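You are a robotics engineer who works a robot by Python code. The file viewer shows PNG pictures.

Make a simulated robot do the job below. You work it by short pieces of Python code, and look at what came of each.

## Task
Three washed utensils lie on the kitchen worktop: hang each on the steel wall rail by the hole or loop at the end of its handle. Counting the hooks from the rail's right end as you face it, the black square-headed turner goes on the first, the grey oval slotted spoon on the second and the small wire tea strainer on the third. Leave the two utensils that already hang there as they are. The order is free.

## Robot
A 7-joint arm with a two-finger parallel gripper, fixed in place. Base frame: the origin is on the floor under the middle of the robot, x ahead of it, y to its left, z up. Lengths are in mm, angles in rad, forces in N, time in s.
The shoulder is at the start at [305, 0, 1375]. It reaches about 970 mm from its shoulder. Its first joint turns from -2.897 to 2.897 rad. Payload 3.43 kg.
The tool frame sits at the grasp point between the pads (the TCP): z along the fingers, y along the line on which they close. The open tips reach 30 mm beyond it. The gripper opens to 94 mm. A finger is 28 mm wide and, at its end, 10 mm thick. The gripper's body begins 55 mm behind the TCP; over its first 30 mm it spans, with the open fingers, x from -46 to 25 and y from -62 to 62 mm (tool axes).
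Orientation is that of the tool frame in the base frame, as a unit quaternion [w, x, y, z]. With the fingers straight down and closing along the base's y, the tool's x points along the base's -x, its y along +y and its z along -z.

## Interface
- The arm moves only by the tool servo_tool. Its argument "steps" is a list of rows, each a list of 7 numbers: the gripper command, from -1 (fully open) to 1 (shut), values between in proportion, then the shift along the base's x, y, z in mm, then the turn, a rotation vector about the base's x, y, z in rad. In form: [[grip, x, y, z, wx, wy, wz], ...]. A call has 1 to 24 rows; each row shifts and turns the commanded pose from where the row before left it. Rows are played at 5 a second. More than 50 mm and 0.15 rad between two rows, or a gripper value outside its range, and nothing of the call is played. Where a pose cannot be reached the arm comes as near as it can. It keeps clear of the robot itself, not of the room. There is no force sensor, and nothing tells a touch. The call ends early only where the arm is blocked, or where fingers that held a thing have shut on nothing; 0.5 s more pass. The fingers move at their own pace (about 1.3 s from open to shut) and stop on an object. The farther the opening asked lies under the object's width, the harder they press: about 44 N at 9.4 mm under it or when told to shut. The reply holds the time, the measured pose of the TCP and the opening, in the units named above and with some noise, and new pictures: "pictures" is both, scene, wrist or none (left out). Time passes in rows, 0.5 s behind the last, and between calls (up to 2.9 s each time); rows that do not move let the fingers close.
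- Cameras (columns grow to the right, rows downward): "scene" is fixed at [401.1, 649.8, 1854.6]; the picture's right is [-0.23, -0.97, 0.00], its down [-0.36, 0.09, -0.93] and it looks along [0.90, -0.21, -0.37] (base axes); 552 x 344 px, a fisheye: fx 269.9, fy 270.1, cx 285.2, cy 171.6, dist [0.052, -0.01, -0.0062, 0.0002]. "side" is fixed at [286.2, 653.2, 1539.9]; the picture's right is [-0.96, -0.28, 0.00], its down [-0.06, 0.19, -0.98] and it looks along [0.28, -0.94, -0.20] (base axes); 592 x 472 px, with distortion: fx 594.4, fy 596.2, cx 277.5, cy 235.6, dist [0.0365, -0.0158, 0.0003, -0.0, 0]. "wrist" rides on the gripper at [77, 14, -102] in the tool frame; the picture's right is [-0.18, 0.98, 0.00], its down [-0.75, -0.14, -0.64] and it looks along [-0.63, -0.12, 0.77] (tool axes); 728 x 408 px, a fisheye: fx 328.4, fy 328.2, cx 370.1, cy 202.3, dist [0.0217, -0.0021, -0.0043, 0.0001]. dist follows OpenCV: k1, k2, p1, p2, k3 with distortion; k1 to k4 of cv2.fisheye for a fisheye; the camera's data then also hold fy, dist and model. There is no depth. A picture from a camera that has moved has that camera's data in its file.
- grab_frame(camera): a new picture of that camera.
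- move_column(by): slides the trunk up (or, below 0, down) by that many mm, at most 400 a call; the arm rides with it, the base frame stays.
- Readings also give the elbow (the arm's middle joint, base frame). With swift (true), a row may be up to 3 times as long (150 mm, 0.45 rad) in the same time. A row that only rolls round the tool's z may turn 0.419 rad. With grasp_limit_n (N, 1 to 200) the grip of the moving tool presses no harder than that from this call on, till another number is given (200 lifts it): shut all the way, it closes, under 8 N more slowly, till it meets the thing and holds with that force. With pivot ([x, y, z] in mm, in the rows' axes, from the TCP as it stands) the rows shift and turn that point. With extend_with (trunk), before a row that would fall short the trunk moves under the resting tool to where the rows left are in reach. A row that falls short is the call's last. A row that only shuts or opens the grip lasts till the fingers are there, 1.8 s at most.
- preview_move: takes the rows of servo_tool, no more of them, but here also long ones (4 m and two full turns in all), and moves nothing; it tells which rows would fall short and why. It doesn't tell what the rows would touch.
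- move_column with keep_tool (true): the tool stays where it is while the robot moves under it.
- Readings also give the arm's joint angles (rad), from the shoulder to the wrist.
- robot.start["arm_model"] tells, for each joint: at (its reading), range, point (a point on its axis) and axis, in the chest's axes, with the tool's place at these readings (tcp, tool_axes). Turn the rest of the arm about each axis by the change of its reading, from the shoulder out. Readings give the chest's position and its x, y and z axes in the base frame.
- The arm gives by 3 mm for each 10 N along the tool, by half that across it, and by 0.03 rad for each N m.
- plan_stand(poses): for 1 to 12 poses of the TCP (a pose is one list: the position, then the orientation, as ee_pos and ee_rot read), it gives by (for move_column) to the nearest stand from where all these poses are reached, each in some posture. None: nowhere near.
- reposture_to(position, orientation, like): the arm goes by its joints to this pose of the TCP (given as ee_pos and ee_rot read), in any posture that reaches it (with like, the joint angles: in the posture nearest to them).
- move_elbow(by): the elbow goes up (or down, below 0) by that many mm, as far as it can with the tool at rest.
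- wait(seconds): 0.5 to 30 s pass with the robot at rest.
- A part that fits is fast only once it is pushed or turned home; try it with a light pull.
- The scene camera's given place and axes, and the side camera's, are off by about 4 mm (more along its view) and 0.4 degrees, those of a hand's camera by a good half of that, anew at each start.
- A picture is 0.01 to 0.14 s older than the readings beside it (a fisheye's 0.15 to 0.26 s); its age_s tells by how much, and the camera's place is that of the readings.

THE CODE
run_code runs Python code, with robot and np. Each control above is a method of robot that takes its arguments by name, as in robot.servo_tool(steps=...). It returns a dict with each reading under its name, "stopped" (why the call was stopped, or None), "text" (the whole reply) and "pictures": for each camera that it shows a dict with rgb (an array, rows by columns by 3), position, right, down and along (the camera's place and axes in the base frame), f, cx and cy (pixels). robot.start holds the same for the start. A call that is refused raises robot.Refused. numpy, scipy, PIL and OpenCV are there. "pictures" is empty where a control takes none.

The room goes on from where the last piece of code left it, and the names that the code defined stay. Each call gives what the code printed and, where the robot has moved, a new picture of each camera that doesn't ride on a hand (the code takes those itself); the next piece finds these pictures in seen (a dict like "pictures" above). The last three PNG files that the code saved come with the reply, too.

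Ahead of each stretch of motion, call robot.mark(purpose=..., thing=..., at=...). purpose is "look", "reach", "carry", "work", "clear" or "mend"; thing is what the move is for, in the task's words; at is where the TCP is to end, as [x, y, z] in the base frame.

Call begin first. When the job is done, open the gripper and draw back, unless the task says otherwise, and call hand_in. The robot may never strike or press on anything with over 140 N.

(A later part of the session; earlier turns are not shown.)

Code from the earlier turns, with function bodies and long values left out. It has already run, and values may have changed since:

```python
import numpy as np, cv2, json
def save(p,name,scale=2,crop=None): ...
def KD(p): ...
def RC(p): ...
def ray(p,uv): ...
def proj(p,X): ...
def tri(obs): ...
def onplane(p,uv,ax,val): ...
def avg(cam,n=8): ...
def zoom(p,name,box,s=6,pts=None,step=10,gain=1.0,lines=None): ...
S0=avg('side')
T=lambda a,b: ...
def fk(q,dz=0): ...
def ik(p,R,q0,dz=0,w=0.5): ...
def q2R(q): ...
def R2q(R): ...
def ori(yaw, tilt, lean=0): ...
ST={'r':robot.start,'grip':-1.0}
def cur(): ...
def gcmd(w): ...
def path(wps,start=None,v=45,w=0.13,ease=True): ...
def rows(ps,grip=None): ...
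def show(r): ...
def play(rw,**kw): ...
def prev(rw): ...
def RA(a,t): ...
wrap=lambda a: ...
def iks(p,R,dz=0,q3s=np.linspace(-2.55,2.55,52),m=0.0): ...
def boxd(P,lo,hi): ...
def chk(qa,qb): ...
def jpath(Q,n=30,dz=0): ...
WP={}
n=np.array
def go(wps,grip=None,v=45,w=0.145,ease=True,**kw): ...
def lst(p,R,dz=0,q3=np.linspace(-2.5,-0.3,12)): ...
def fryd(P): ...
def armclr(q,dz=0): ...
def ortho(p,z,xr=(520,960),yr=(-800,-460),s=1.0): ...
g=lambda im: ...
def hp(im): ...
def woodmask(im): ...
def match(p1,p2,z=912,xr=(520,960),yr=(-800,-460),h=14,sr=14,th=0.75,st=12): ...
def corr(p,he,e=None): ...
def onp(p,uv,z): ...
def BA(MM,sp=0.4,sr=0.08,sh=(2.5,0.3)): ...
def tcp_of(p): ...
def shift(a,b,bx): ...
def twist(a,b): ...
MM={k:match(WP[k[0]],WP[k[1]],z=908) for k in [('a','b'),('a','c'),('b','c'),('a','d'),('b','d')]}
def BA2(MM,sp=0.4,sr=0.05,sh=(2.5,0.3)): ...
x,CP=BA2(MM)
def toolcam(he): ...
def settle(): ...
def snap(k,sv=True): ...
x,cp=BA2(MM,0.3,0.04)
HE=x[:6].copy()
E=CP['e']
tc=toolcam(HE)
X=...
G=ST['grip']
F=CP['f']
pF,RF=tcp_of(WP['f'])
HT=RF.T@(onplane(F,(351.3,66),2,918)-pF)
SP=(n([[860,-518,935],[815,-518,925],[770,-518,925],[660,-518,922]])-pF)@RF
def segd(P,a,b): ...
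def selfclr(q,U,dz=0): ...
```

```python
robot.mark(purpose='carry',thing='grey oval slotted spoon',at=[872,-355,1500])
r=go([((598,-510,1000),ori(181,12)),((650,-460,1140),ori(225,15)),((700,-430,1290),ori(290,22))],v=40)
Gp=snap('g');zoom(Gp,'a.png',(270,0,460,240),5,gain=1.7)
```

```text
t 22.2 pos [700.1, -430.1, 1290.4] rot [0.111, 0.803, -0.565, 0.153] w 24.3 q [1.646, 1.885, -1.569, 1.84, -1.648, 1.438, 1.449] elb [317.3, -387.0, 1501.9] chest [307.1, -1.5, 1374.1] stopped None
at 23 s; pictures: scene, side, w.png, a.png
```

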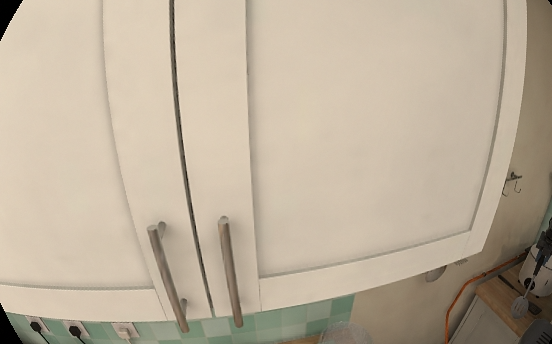

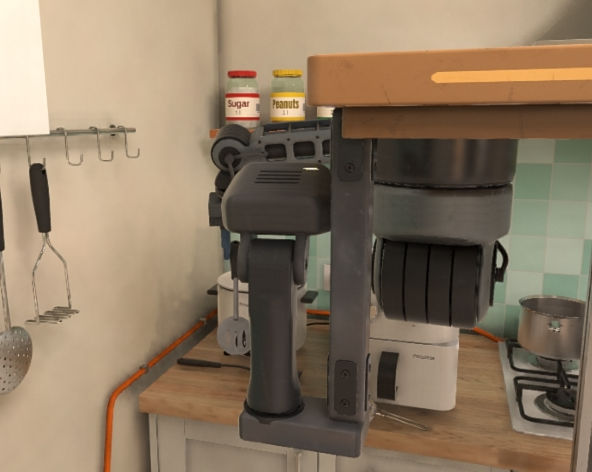

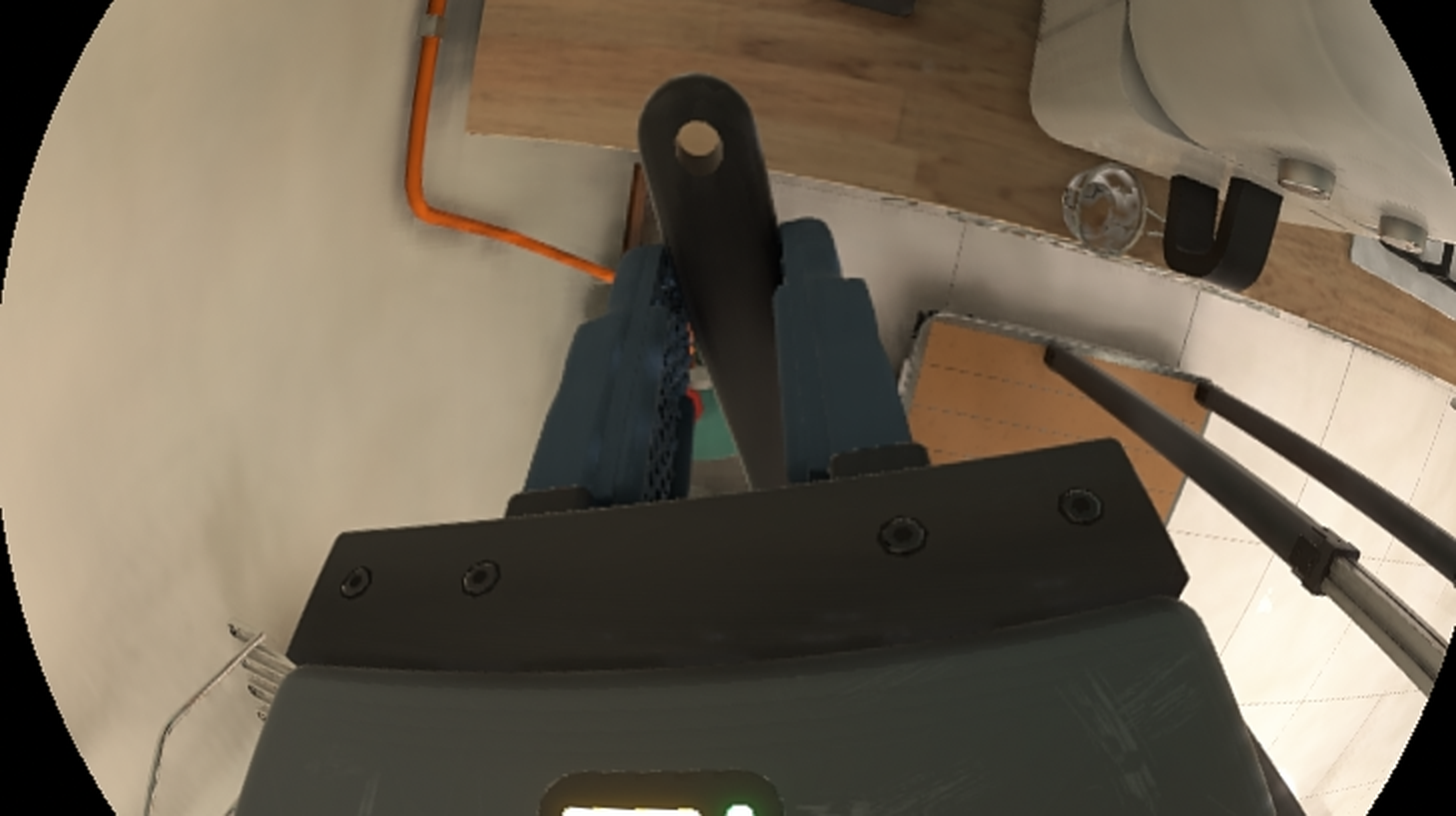

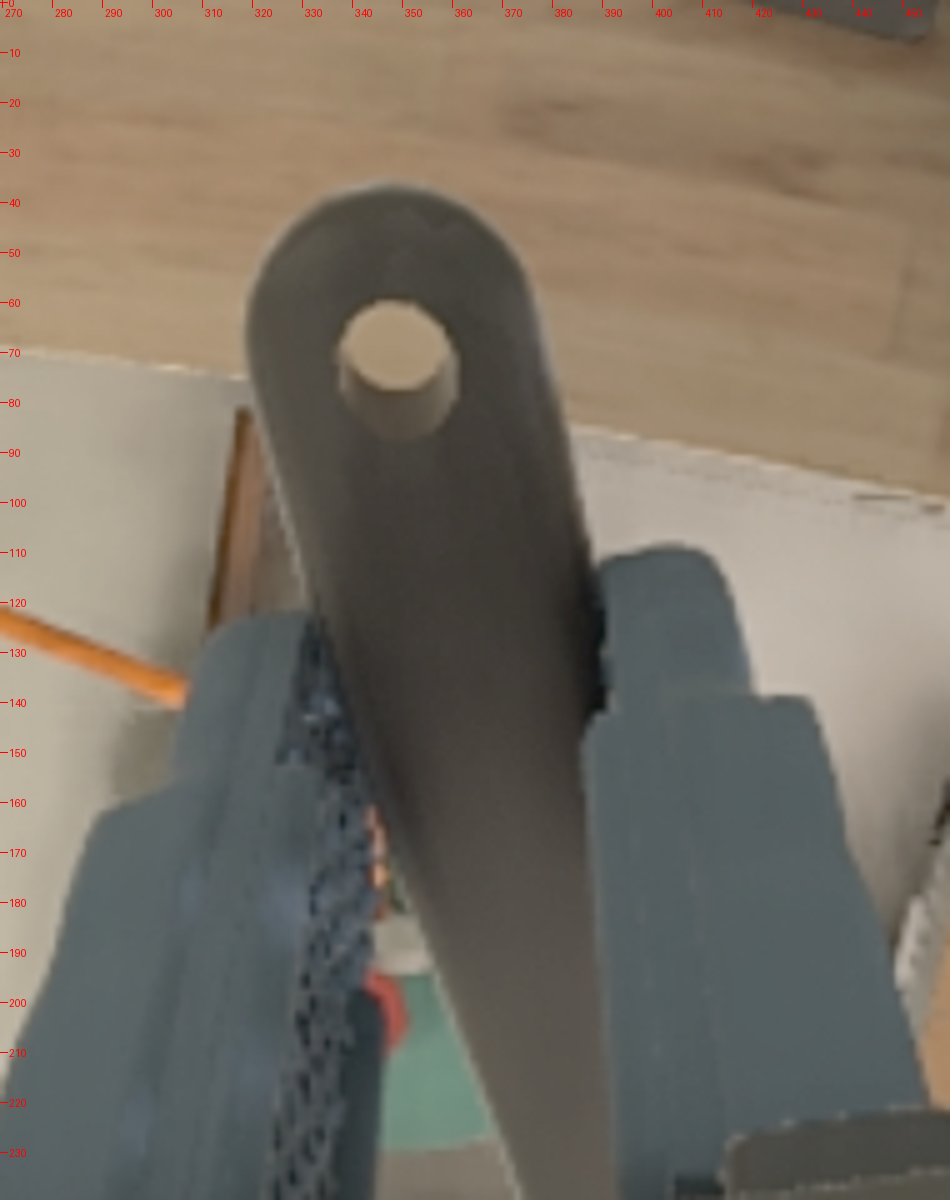

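```python
S1=avg('side');C1=avg('scene');G2=avg('wrist')
zoom(S1,'a.png',(190,220,290,370),7,gain=1.3);zoom(C1,'b.png',(482,240,552,340),9,gain=1.4)
def holeblob(p,box=(325,45,375,100)):
    a=g(p['rgb'])[box[1]:box[3],box[0]:box[2]];th=(a.max()+np.median(a))/2
    k,l,s,c=cv2.connectedComponentsWithStats((a>th).astype(np.uint8));return [((c[i]+box[:2]).round(2),s[i]) for i in range(1,k) if s[i,4]>30]
print(holeblob(WP['g']),holeblob(G2))
pG,RGp=tcp_of(WP['g'])
X,e=tri([(S1,n((234,335))),(C1,n((519,307)))]);print(X,e,RGp.T@(X-pG),SP[1])
```

```text
[(array([348.69,  68.82]), array([ 13,  16,  22,  17, 277], dtype=int32))] [(array([348.73,  68.83]), array([ 13,  16,  23,  17, 278], dtype=int32))]
[ 628.1 -236.6 1179. ] [[-0.8, 0.3], [0.3, 0.1]] [-233.12849697    1.3755091    26.6875969 ] [-224.39715336    2.58946556  -29.12932242]
at 23 s; pictures: a.png, b.png
```

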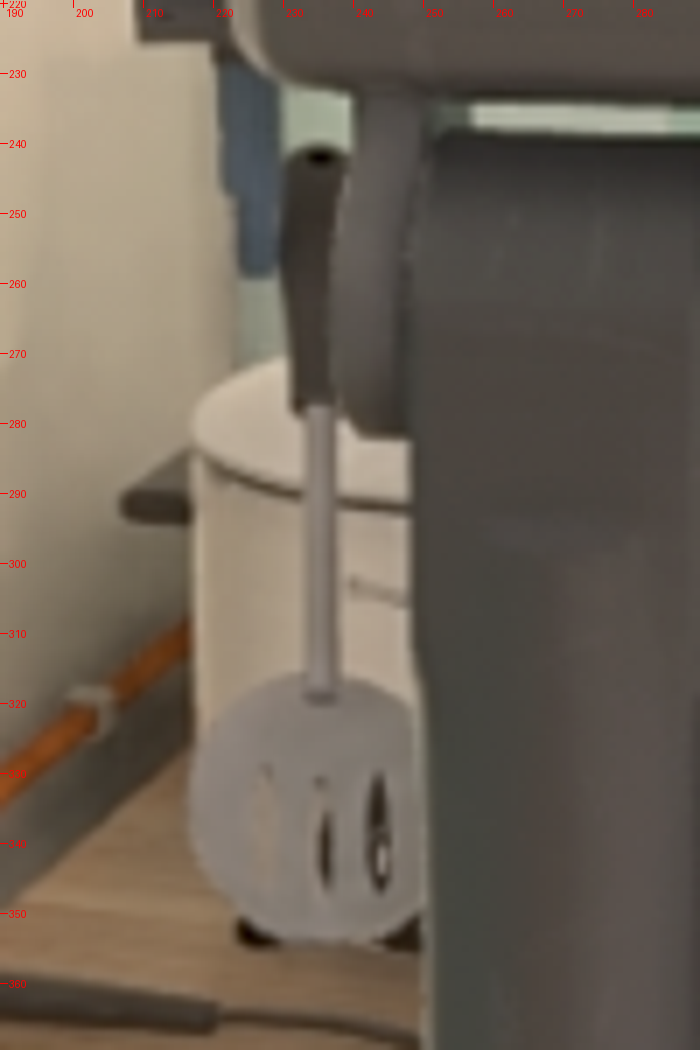

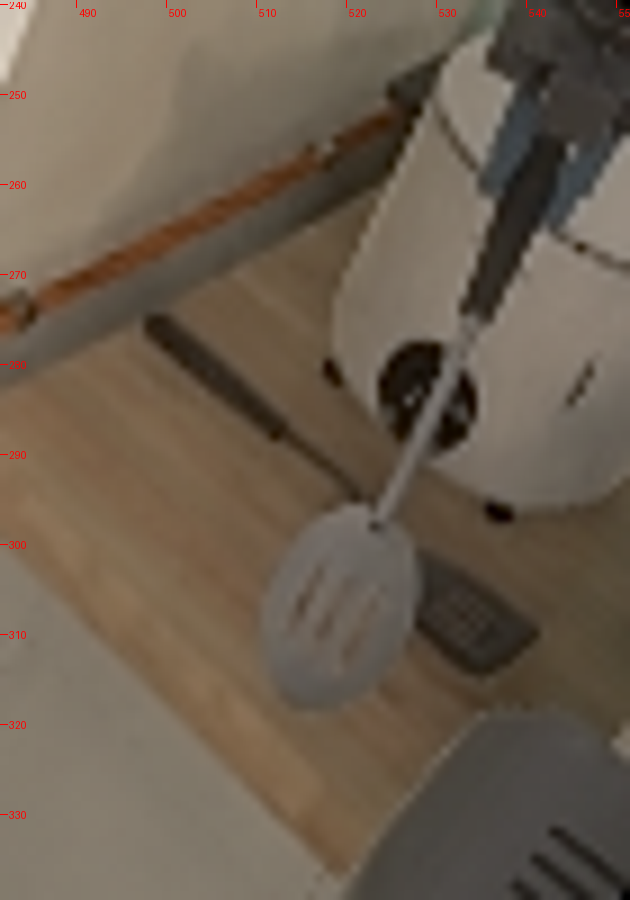

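```python
r=go([((770,-430,1450),ori(335,26)),((860,-425,1530),ori(360,28))],v=35,w=0.12)
Hh=snap('h');print(holeblob(Hh));S1=avg('side');zoom(S1,'a.png',(40,60,280,260),5,gain=1.2,step=20)
```

```text
t 25.6 pos [859.4, -424.8, 1531.2] rot [-0.006, 0.97, 0.0, 0.242] w 24.4 q [1.211, 1.902, -1.108, 0.963, -1.452, 1.648, -0.133] elb [473.1, -338.2, 1522.5] chest [306.8, -1.4, 1373.3] stopped None
[(array([348.23,  69.25]), array([ 13,  17,  21,  16, 256], dtype=int32))]
at 26 s; pictures: scene, side, w.png, a.png
```

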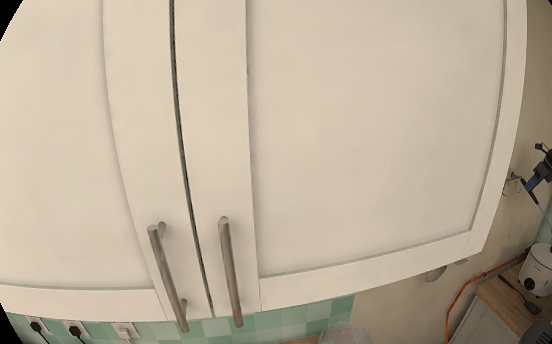

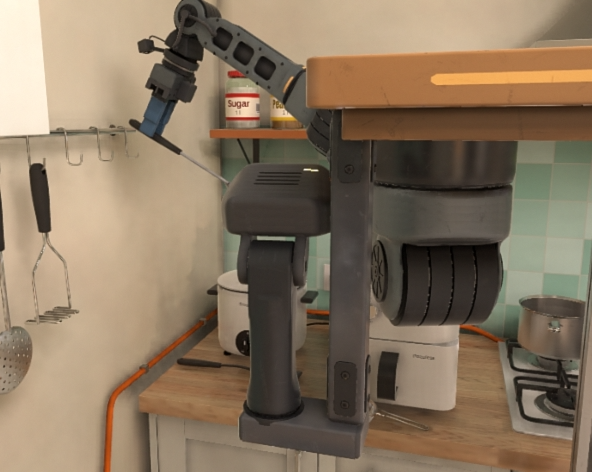

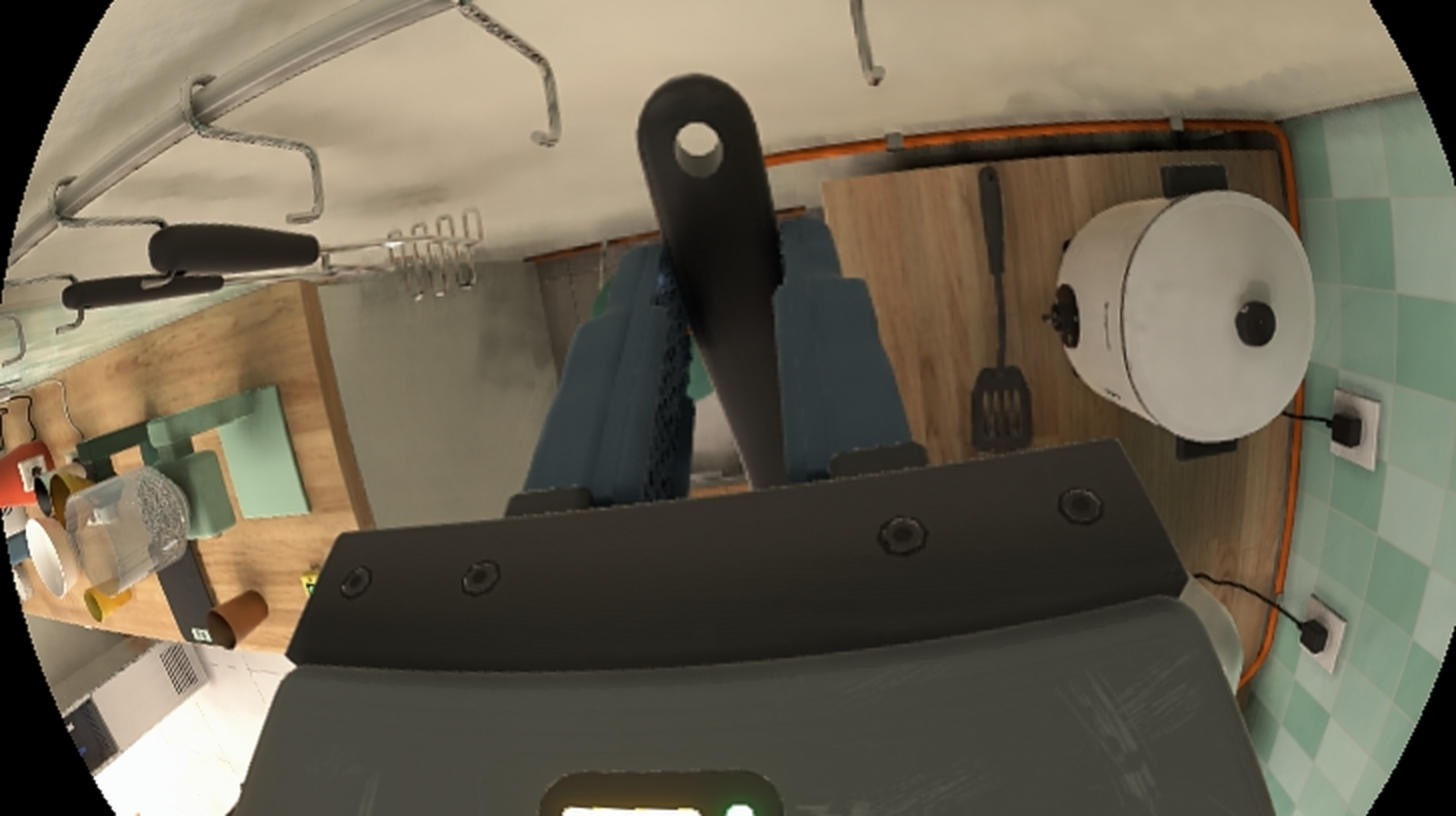

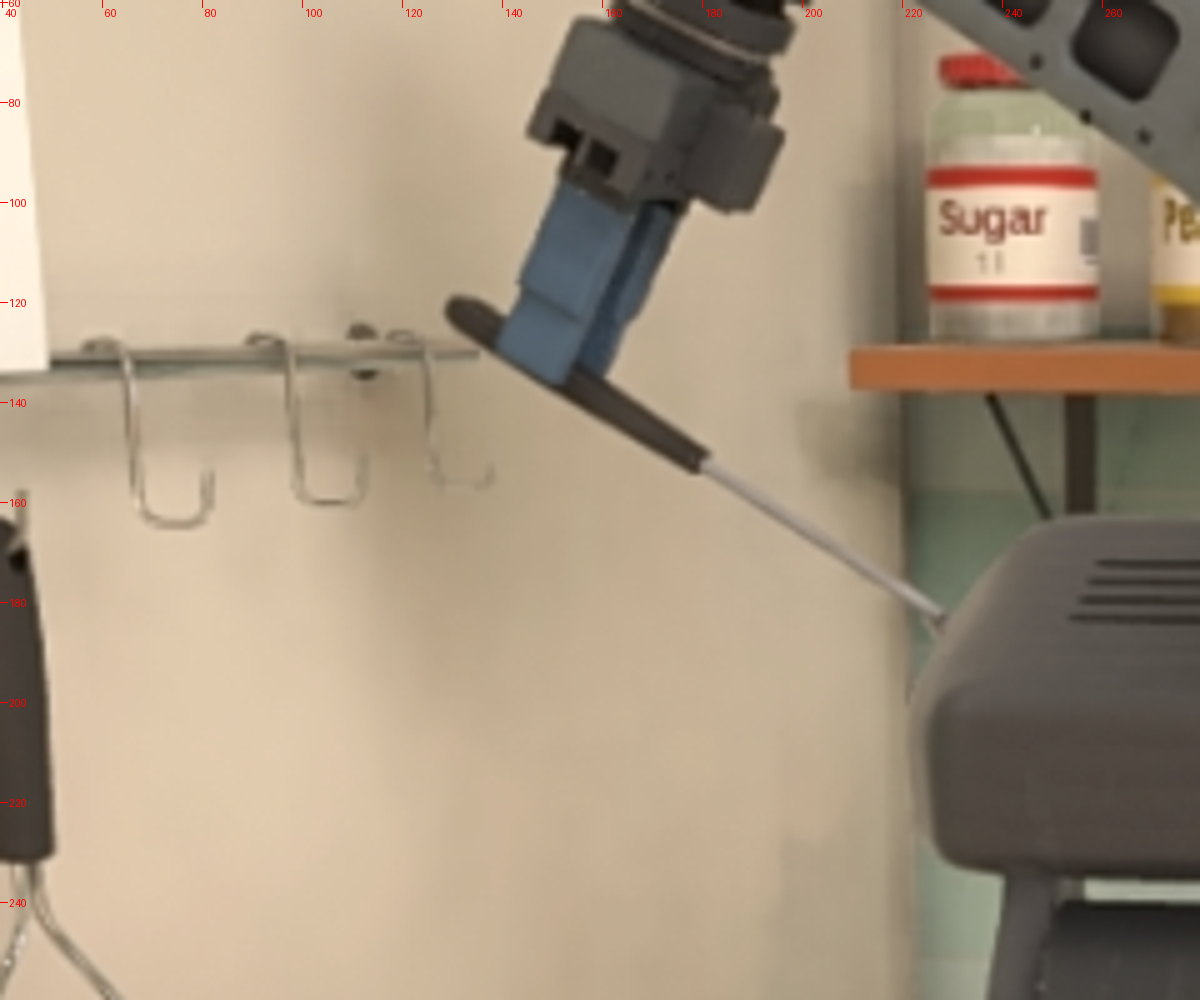

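```python
SD={'h':S1};pH,RH=tcp_of(WP['h'])
def tl(p,R,pts): return p+n(pts,float)@R.T
fing=[[14,22.2,10],[14,22.2,30],[-14,22.2,30],[-14,22.2,10]];fing2=[[-14,-22.2,30],[-14,-22.2,10]]
zoom(S1,'a.png',(105,100,195,165),14,gain=1.3,lines=[proj(S1,tl(pH,RH,fing)),proj(S1,tl(pH,RH,fing2)),proj(S1,tl(pH,RH,[[49,0,26],[36,0,26],[-76,0,26]]))],pts=[proj(S1,tl(pH,RH,[36,0,26]))])
zoom(Hh,'b.png',(80,0,300,125),7,gain=1.0);zoom(Hh,'c.png',(310,0,460,100),9,gain=1.3)
for a,b in [((138,147.7),(438,39)),((112,150),(268,69)),((81,153.5),(144.5,109.5))]: print(tri([(S0,n(a)),(Hh,n(b))]))
```

```text
(array([ 922.8, -467. , 1475.4]), [[-0.3, -0.0], [0.6, 0.8]])
(array([ 923.3, -370.1, 1475.5]), [[0.1, 0.0], [-0.1, -0.1]])
(array([ 923.2, -270.6, 1474.1]), [[0.4, 0.3], [-0.9, -0.7]])
at 26 s; pictures: a.png, b.png, c.png
```

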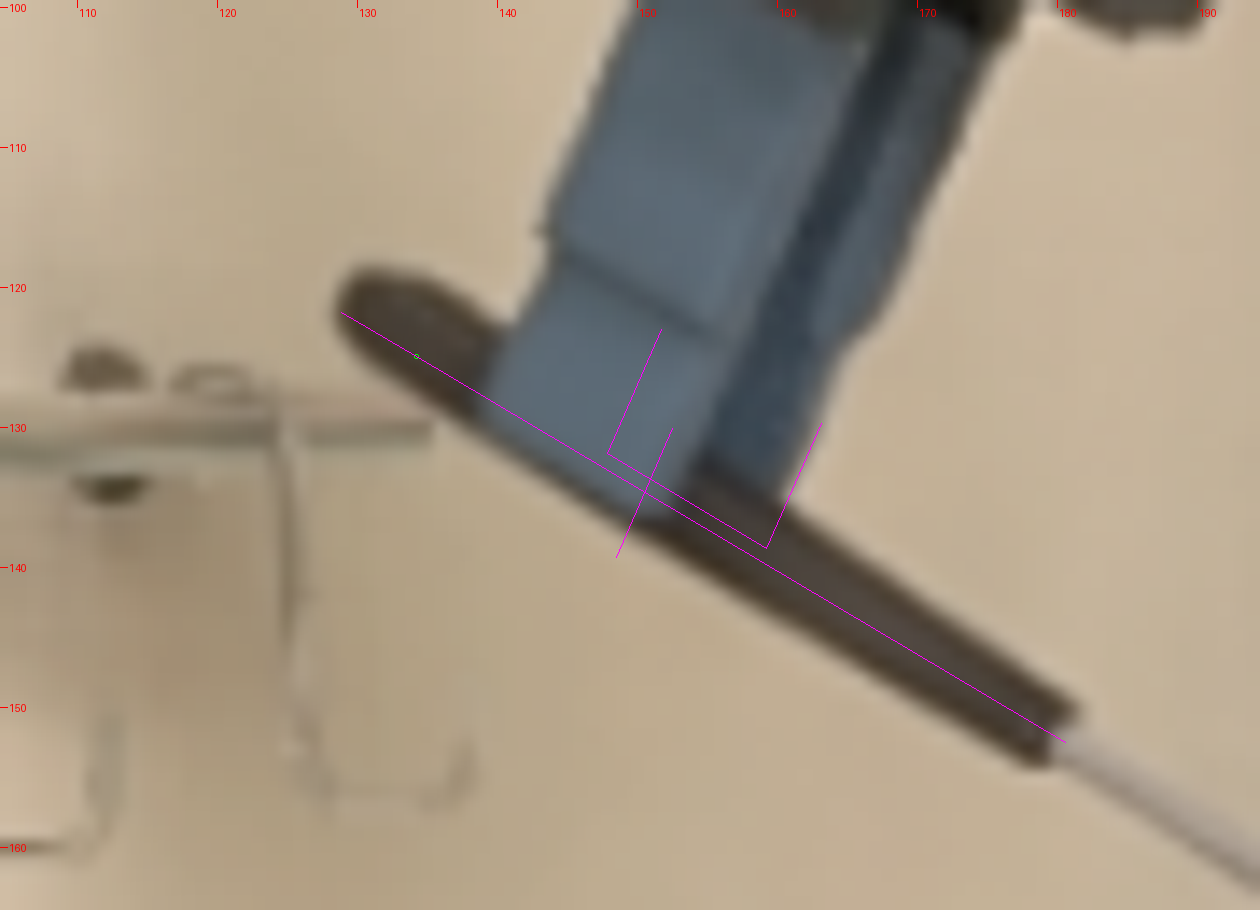

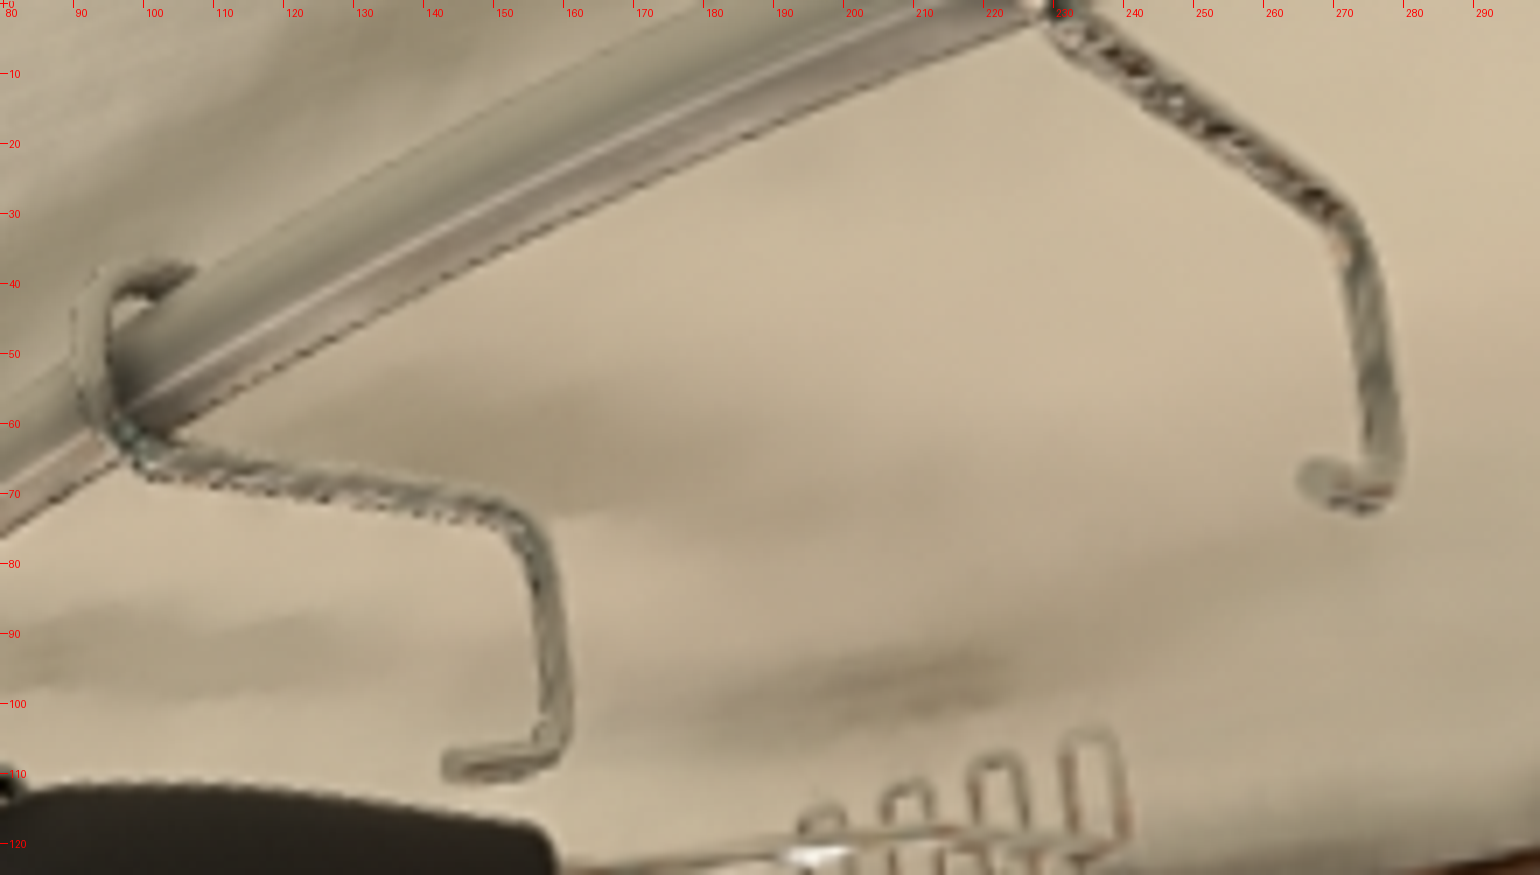

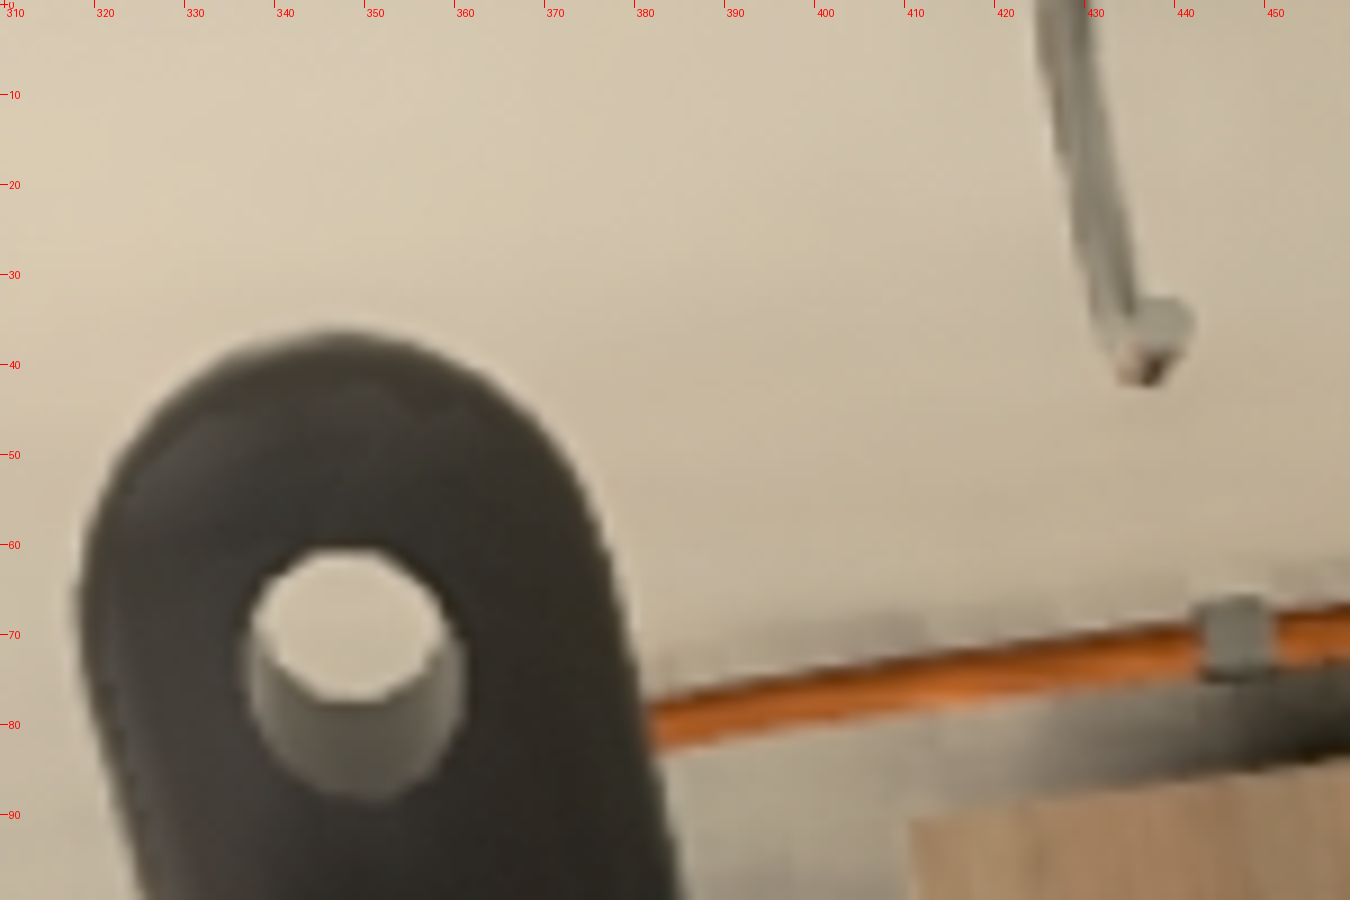

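```python
tc=toolcam(HE)
print([onplane(tc,uv,2,z) for uv,z in [((348.8,74.5),18.5),((348.3,65),29.5),((348.5,69.5),24),((348,60.3),18.5),((350,88.5),18.5),((336.5,75),18.5),((361.3,74),18.5),((318,70),24),((379,66),24),((346.5,36.3),24)]])
HT=onplane(tc,(348.5,69.5),2,24)
Sc=dict(S0);Sc['cy']=S0['cy']-2;Sc['cx']=S0['cx']-.3
TIP={}
for i,(a,b) in enumerate([((138,147.7),(439,35.5)),((112,150),(267.7,67.8)),((81,153.2),(144.5,109))]): X,e=tri([(Sc,n(a)),(Hh,n(b))]);TIP[i+1]=X;print(X,e)
print([onplane(Hh,uv,1,TIP[3][1]) for uv in [(144.5,109),(153,108.5),(157,107),(159,102),(157,80),(155,75),(150,72.3),(105,66)]])
print([onplane(Sc,uv,1,TIP[3][1]) for uv in [(81,153.2),(81,160),(79.7,163.3),(77,164.3),(71,164.2),(68,162.5),(66.8,159),(65,133)]])
for t in (12,16,20):
  for h in (18,-8):
    R=ori(0,t);p=TIP[2]+[0,0,h]-R@HT;print(t,h,p.round())
    for q,e in iks(p,R,0,np.linspace(-1.6,-.8,5)):
        if q[1]>0 and q[4]<0: print('  ',q.round(2),e.round())
```

```text
[array([36.2, -0.4, 18.5]), array([37. , -1.2, 29.5]), array([36.6, -0.8, 24. ]), array([41.9,  0.4, 18.5]), array([30.4, -1.1, 18.5]), array([36.9, -5.1, 18.5]), array([35.5,  4.3, 18.5]), array([ 38.8, -12.8,  24. ]), array([36. , 11.3, 24. ]), array([50.1,  1.1, 24. ])]
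[ 924.8 -469.  1471.3] [[-0.9, -0.1], [1.9, 2.5]]
[ 923.9 -369.5 1472.2] [[-0.6, -0.2], [1.3, 1.4]]
[ 923.2 -269.6 1471.8] [[-0.1, -0.1], [0.3, 0.2]]
[array([ 923.4, -269.6, 1472.1]), array([ 923.9, -269.6, 1462.7]), array([ 925.2, -269.6, 1457.8]), array([ 929.1, -269.6, 1454.8]), array([ 946.5, -269.6, 1454.4]), array([ 950.3, -269.6, 1456.2]), array([ 951.8, -269.6, 1461.9]), array([ 951.5, -269.6, 1507.1])]
[array([ 923. , -269.6, 1471.6]), array([ 923.9, -269.6, 1459.7]), array([ 927. , -269.6, 1453.8]), array([ 932.7, -269.6, 1451.9]), array([ 945. , -269.6, 1451.7]), array([ 950.9, -269.6, 1454.6]), array([ 952.9, -269.6, 1460.8]), array([ 952.8, -269.6, 1506.5])]
12 18 [ 883. -370. 1506.]
   [ 1.04  2.09 -1.6   0.81 -1.12  1.7  -0.16] [ 518. -281. 1575.]
   [ 1.03  2.01 -1.4   0.81 -1.32  1.78 -0.12] [ 525. -290. 1553.]
   [ 1.    1.93 -1.2   0.81 -1.52  1.87 -0.11] [ 536. -295. 1531.]
   [ 0.96  1.86 -1.    0.81 -1.73  1.97 -0.11] [ 550. -294. 1509.]
12 -8 [ 883. -370. 1480.]
   [ 1.08  2.07 -1.6   0.9  -1.13  1.64 -0.12] [ 508. -294. 1567.]
   [ 1.07  1.98 -1.4   0.9  -1.32  1.74 -0.08] [ 516. -304. 1541.]
   [ 1.04  1.89 -1.2   0.9  -1.52  1.84 -0.07] [ 528. -309. 1514.]
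   [ 1.    1.8  -1.    0.9  -1.73  1.95 -0.07] [ 543. -308. 1488.]
16 18 [ 882. -370. 1503.]
   [ 1.11  2.11 -1.6   0.92 -1.08  1.59 -0.12] [ 496. -293. 1580.]
   [ 1.1   2.01 -1.4   0.92 -1.27  1.68 -0.08] [ 504. -305. 1554.]
   [ 1.07  1.92 -1.2   0.92 -1.48  1.79 -0.06] [ 517. -311. 1527.]
   [ 1.03  1.83 -1.    0.92 -1.68  1.9  -0.06] [ 533. -311. 1500.]
16 -8 [ 882. -370. 1477.]
   [ 1.14  2.08 -1.6   1.   -1.09  1.54 -0.09] [ 488. -304. 1571.]
   [ 1.13  1.98 -1.4   1.   -1.29  1.64 -0.05] [ 496. -317. 1541.]
   [ 1.1   1.88 -1.2   1.   -1.49  1.76 -0.02] [ 510. -323. 1510.]
   [ 1.05  1.78 -1.    1.   -1.69  1.88 -0.03] [ 527. -323. 1479.]
   [ 0.99  1.7  -0.8   1.   -1.91  2.   -0.06] [ 548. -315. 1452.]
20 18 [ 881. -370. 1500.]
   [ 1.17  2.12 -1.6   1.02 -1.04  1.48 -0.1 ] [ 475. -303. 1585.]
   [ 1.17  2.02 -1.4   1.02 -1.24  1.59 -0.05] [ 484. -317. 1554.]
   [ 1.13  1.91 -1.2   1.02 -1.45  1.71 -0.02] [ 498. -325. 1522.]
   [ 1.08  1.81 -1.    1.02 -1.65  1.83 -0.02] [ 517. -326. 1491.]
   [ 1.01  1.72 -0.8   1.02 -1.87  1.95 -0.04] [ 539. -319. 1464.]
20 -8 [ 881. -370. 1474.]
   [ 1.2   2.09 -1.6   1.09 -1.06  1.43 -0.07] [ 469. -313. 1575.]
   [ 1.19  1.98 -1.4   1.09 -1.26  1.55 -0.02] [ 477. -327. 1541.]
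   [ 1.16  1.86 -1.2   1.09 -1.47  1.68  0.01] [ 492. -335. 1505.]
   [ 1.1   1.76 -1.    1.09 -1.67  1.81  0.01] [ 512. -335. 1471.]
   [ 1.03  1.67 -0.8   1.09 -1.88  1.94 -0.02] [ 535. -327. 1441.]
at 26 s; pictures: none, as the robot has not moved
```

```python
R=ori(0,15);p=n([923.5,-369.5,1472+18])-R@HT
robot.mark(purpose='carry',thing='grey oval slotted spoon',at=p.round().tolist())
r=go([(p+[-5,-10,12],ori(0,18)),(p,R)],v=22,w=0.08)
def look(k,H=None,box=(290,5,410,125),sbox=(80,115,160,185)):
    c=snap(k,False);SD[k]=avg('side');p,R=tcp_of(WP[k]);H=HT if H is None else H
    print('tcp',p.round(1),'hole',(p+R@H).round(1),'tilt',np.degrees(np.arctan2(R[2,0],-R[2,2])).round(1))
    zoom(c,'a.png',box,8,gain=1.3);zoom(SD[k],'b.png',sbox,12,gain=1.0);return c
I=look('i');print(proj(I,n([923.5,-369.5,1472])));save(I,'w.png',2)
```

```text
t 27.5 pos [883.0, -371.1, 1503.0] rot [-0.001, 0.991, 0.0, 0.131] w 24.4 q [1.065, 1.937, -1.223, 0.899, -1.454, 1.798, -0.072] elb [515.2, -309.1, 1529.2] chest [306.9, -1.2, 1373.4] stopped None
tcp [ 881.6 -370.3 1502. ] hole [ 923.2 -369.4 1488.4] tilt 15.1
[353.06435249  67.37968637]
at 28 s; pictures: scene, side, a.png, b.png, w.png
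```

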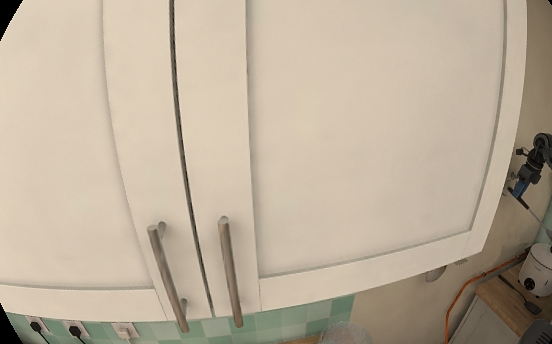

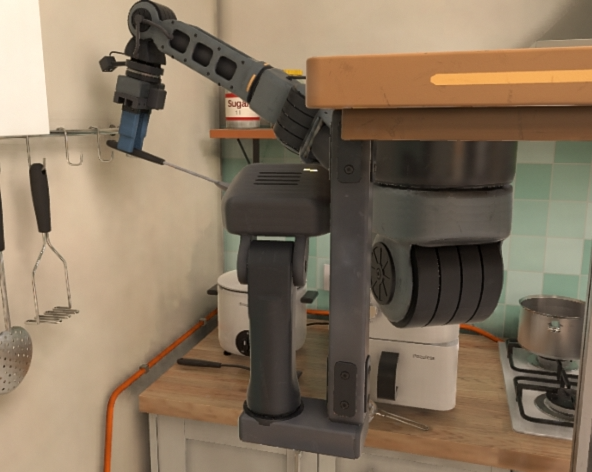

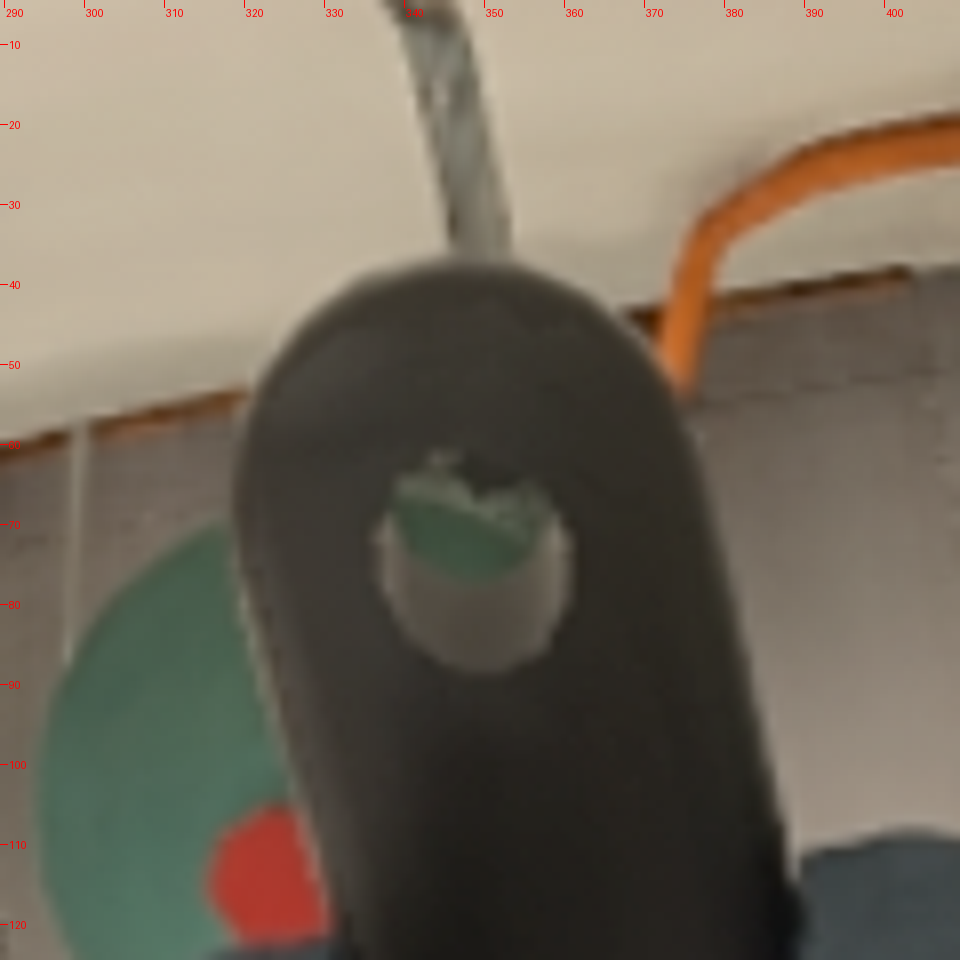

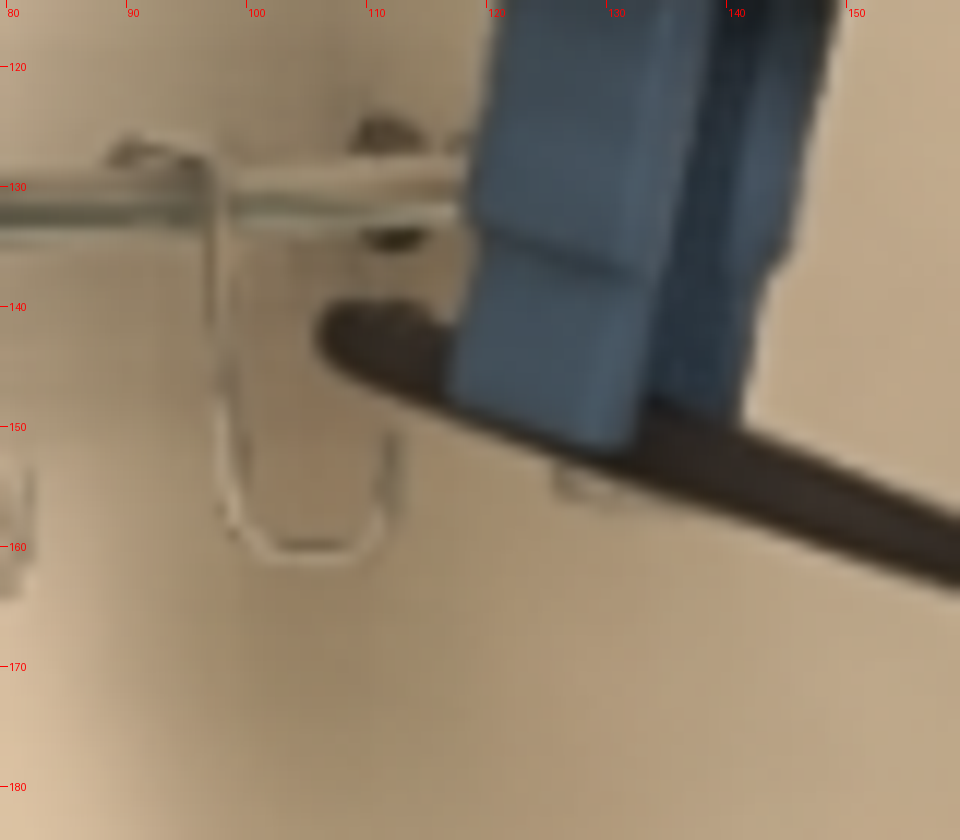

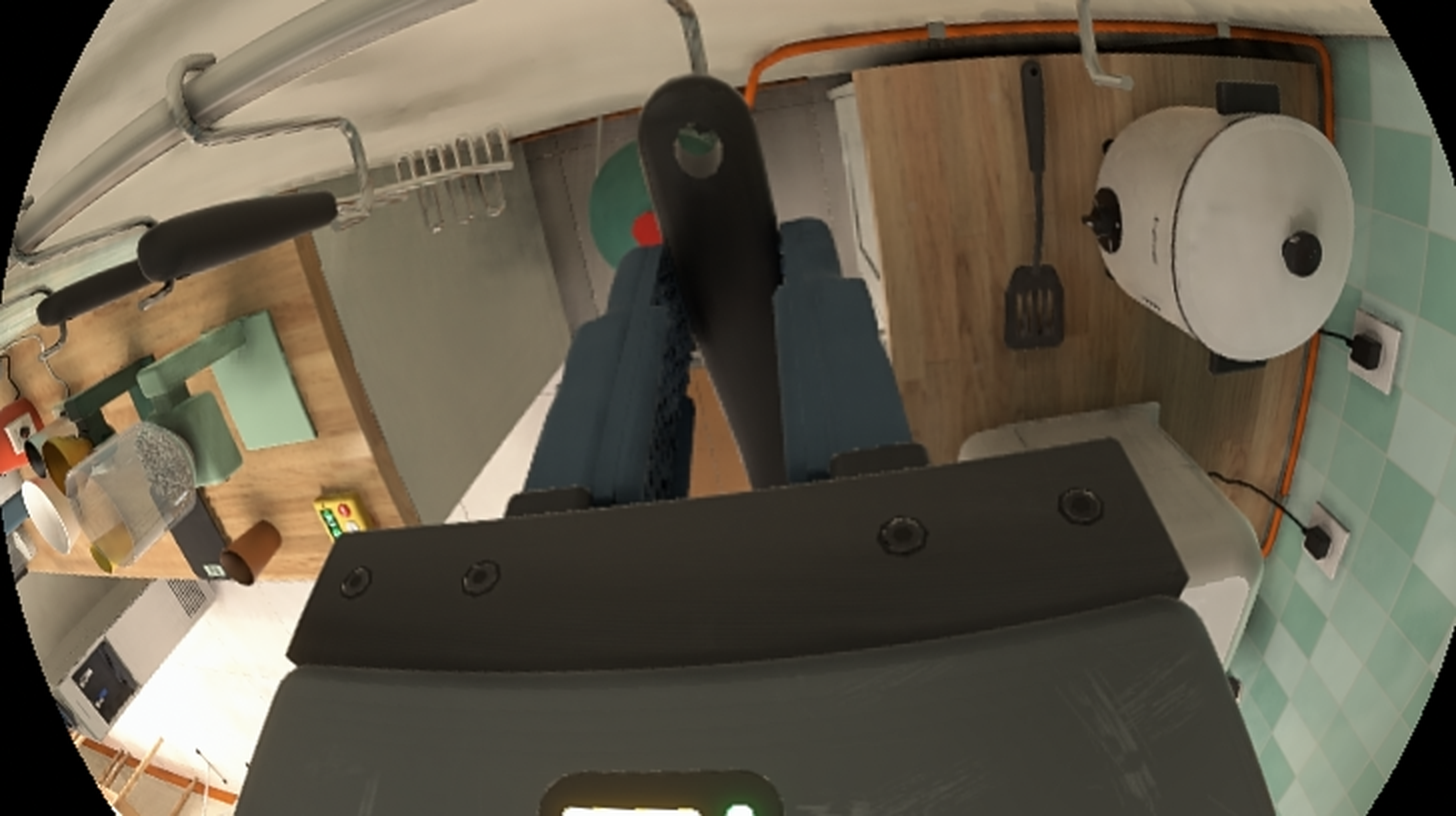

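```python
zoom(I,'a.png',(330,52,368,92),24,gain=2.0);zoom(I,'b.png',(150,50,210,120),12);zoom(I,'c.png',(525,0,585,55),14)
print([onplane(I,uv,2,1453) for uv in [(349.5,36),(346,20)]],onplane(I,(350,63),2,1472))
print(tri([(Hh,n((267.7,67.8))),(I,n((350,63)))]),tri([(Hh,n((439,35.5))),(I,n((564,41.5)))]))
```

```text
[array([ 939.3, -368.4, 1453. ]), array([ 947.7, -368.1, 1453. ])] [ 925.7 -368.5 1472. ]
(array([ 925.6, -368.2, 1470.2]), [[0.2, -0.2], [-0.2, 0.3]]) (array([ 926.4, -468.3, 1473.5]), [[0.5, -1.1], [-0.8, 1.1]])
at 28 s; pictures: a.png, b.png, c.png
```

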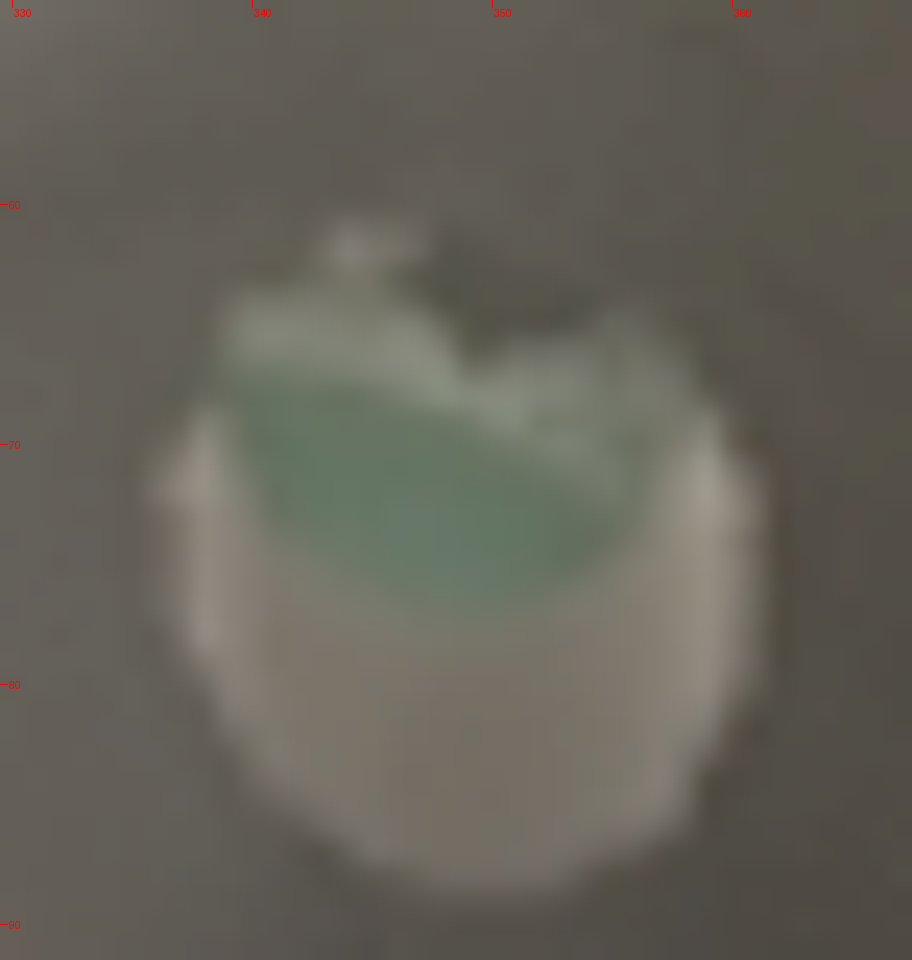

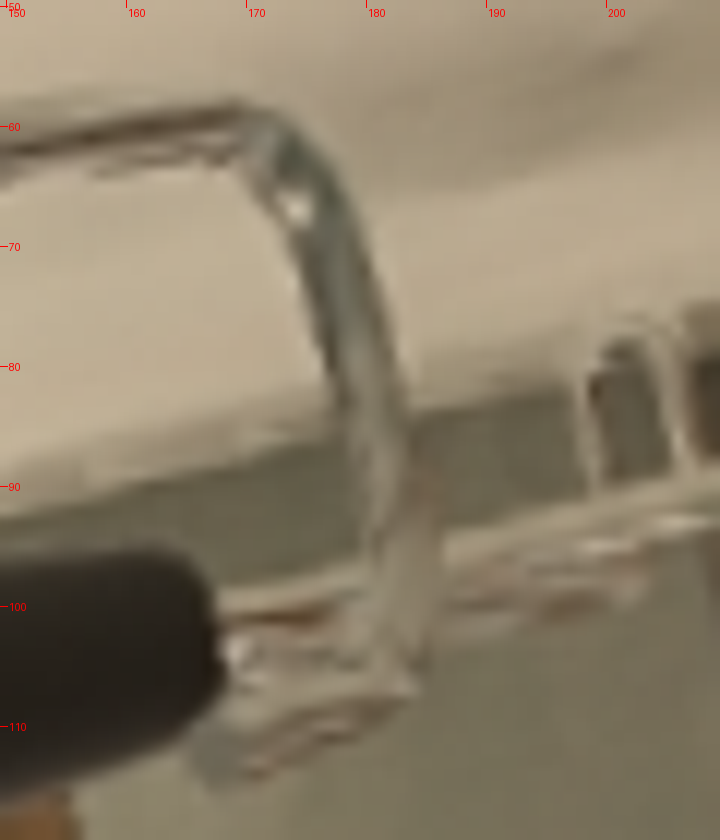

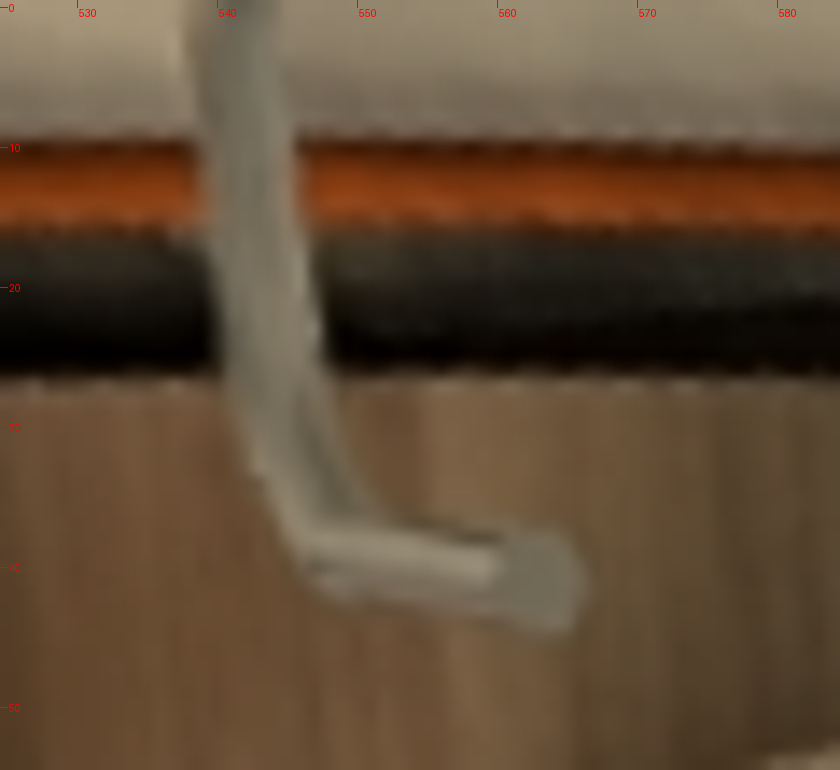

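```python
print(tri([(Hh,n((144.5,109))),(I,n((167.7,112.3)))]),tri([(Hh,n((439,35.5))),(I,n((563.3,41)))]))
robot.mark(purpose='carry',thing='grey oval slotted spoon',at=[885,-370,1485])
play([[1,2.9,.6,-5,0,0,0],[1,0,0,-7,0,0,0],[1,0,0,-5,0,0,0]])
J=look('j')
```

```text
(array([ 924.4, -265.3, 1467.9]), [[-0.4, 0.3], [0.5, -0.4]]) (array([ 926.6, -468.4, 1472.6]), [[0.5, -1.1], [-0.7, 1.1]])
t 28.9 pos [886.1, -370.4, 1486.4] rot [-0.001, 0.991, 0.0, 0.132] w 24.3 q [1.077, 1.911, -1.23, 0.937, -1.459, 1.775, -0.052] elb [514.9, -312.8, 1519.3] chest [307.0, -1.2, 1373.3] stopped None
tcp [ 884.4 -369.7 1484.8] hole [ 926.  -368.8 1471.1] tilt 15.1
at 29 s; pictures: scene, side, a.png, b.png
```

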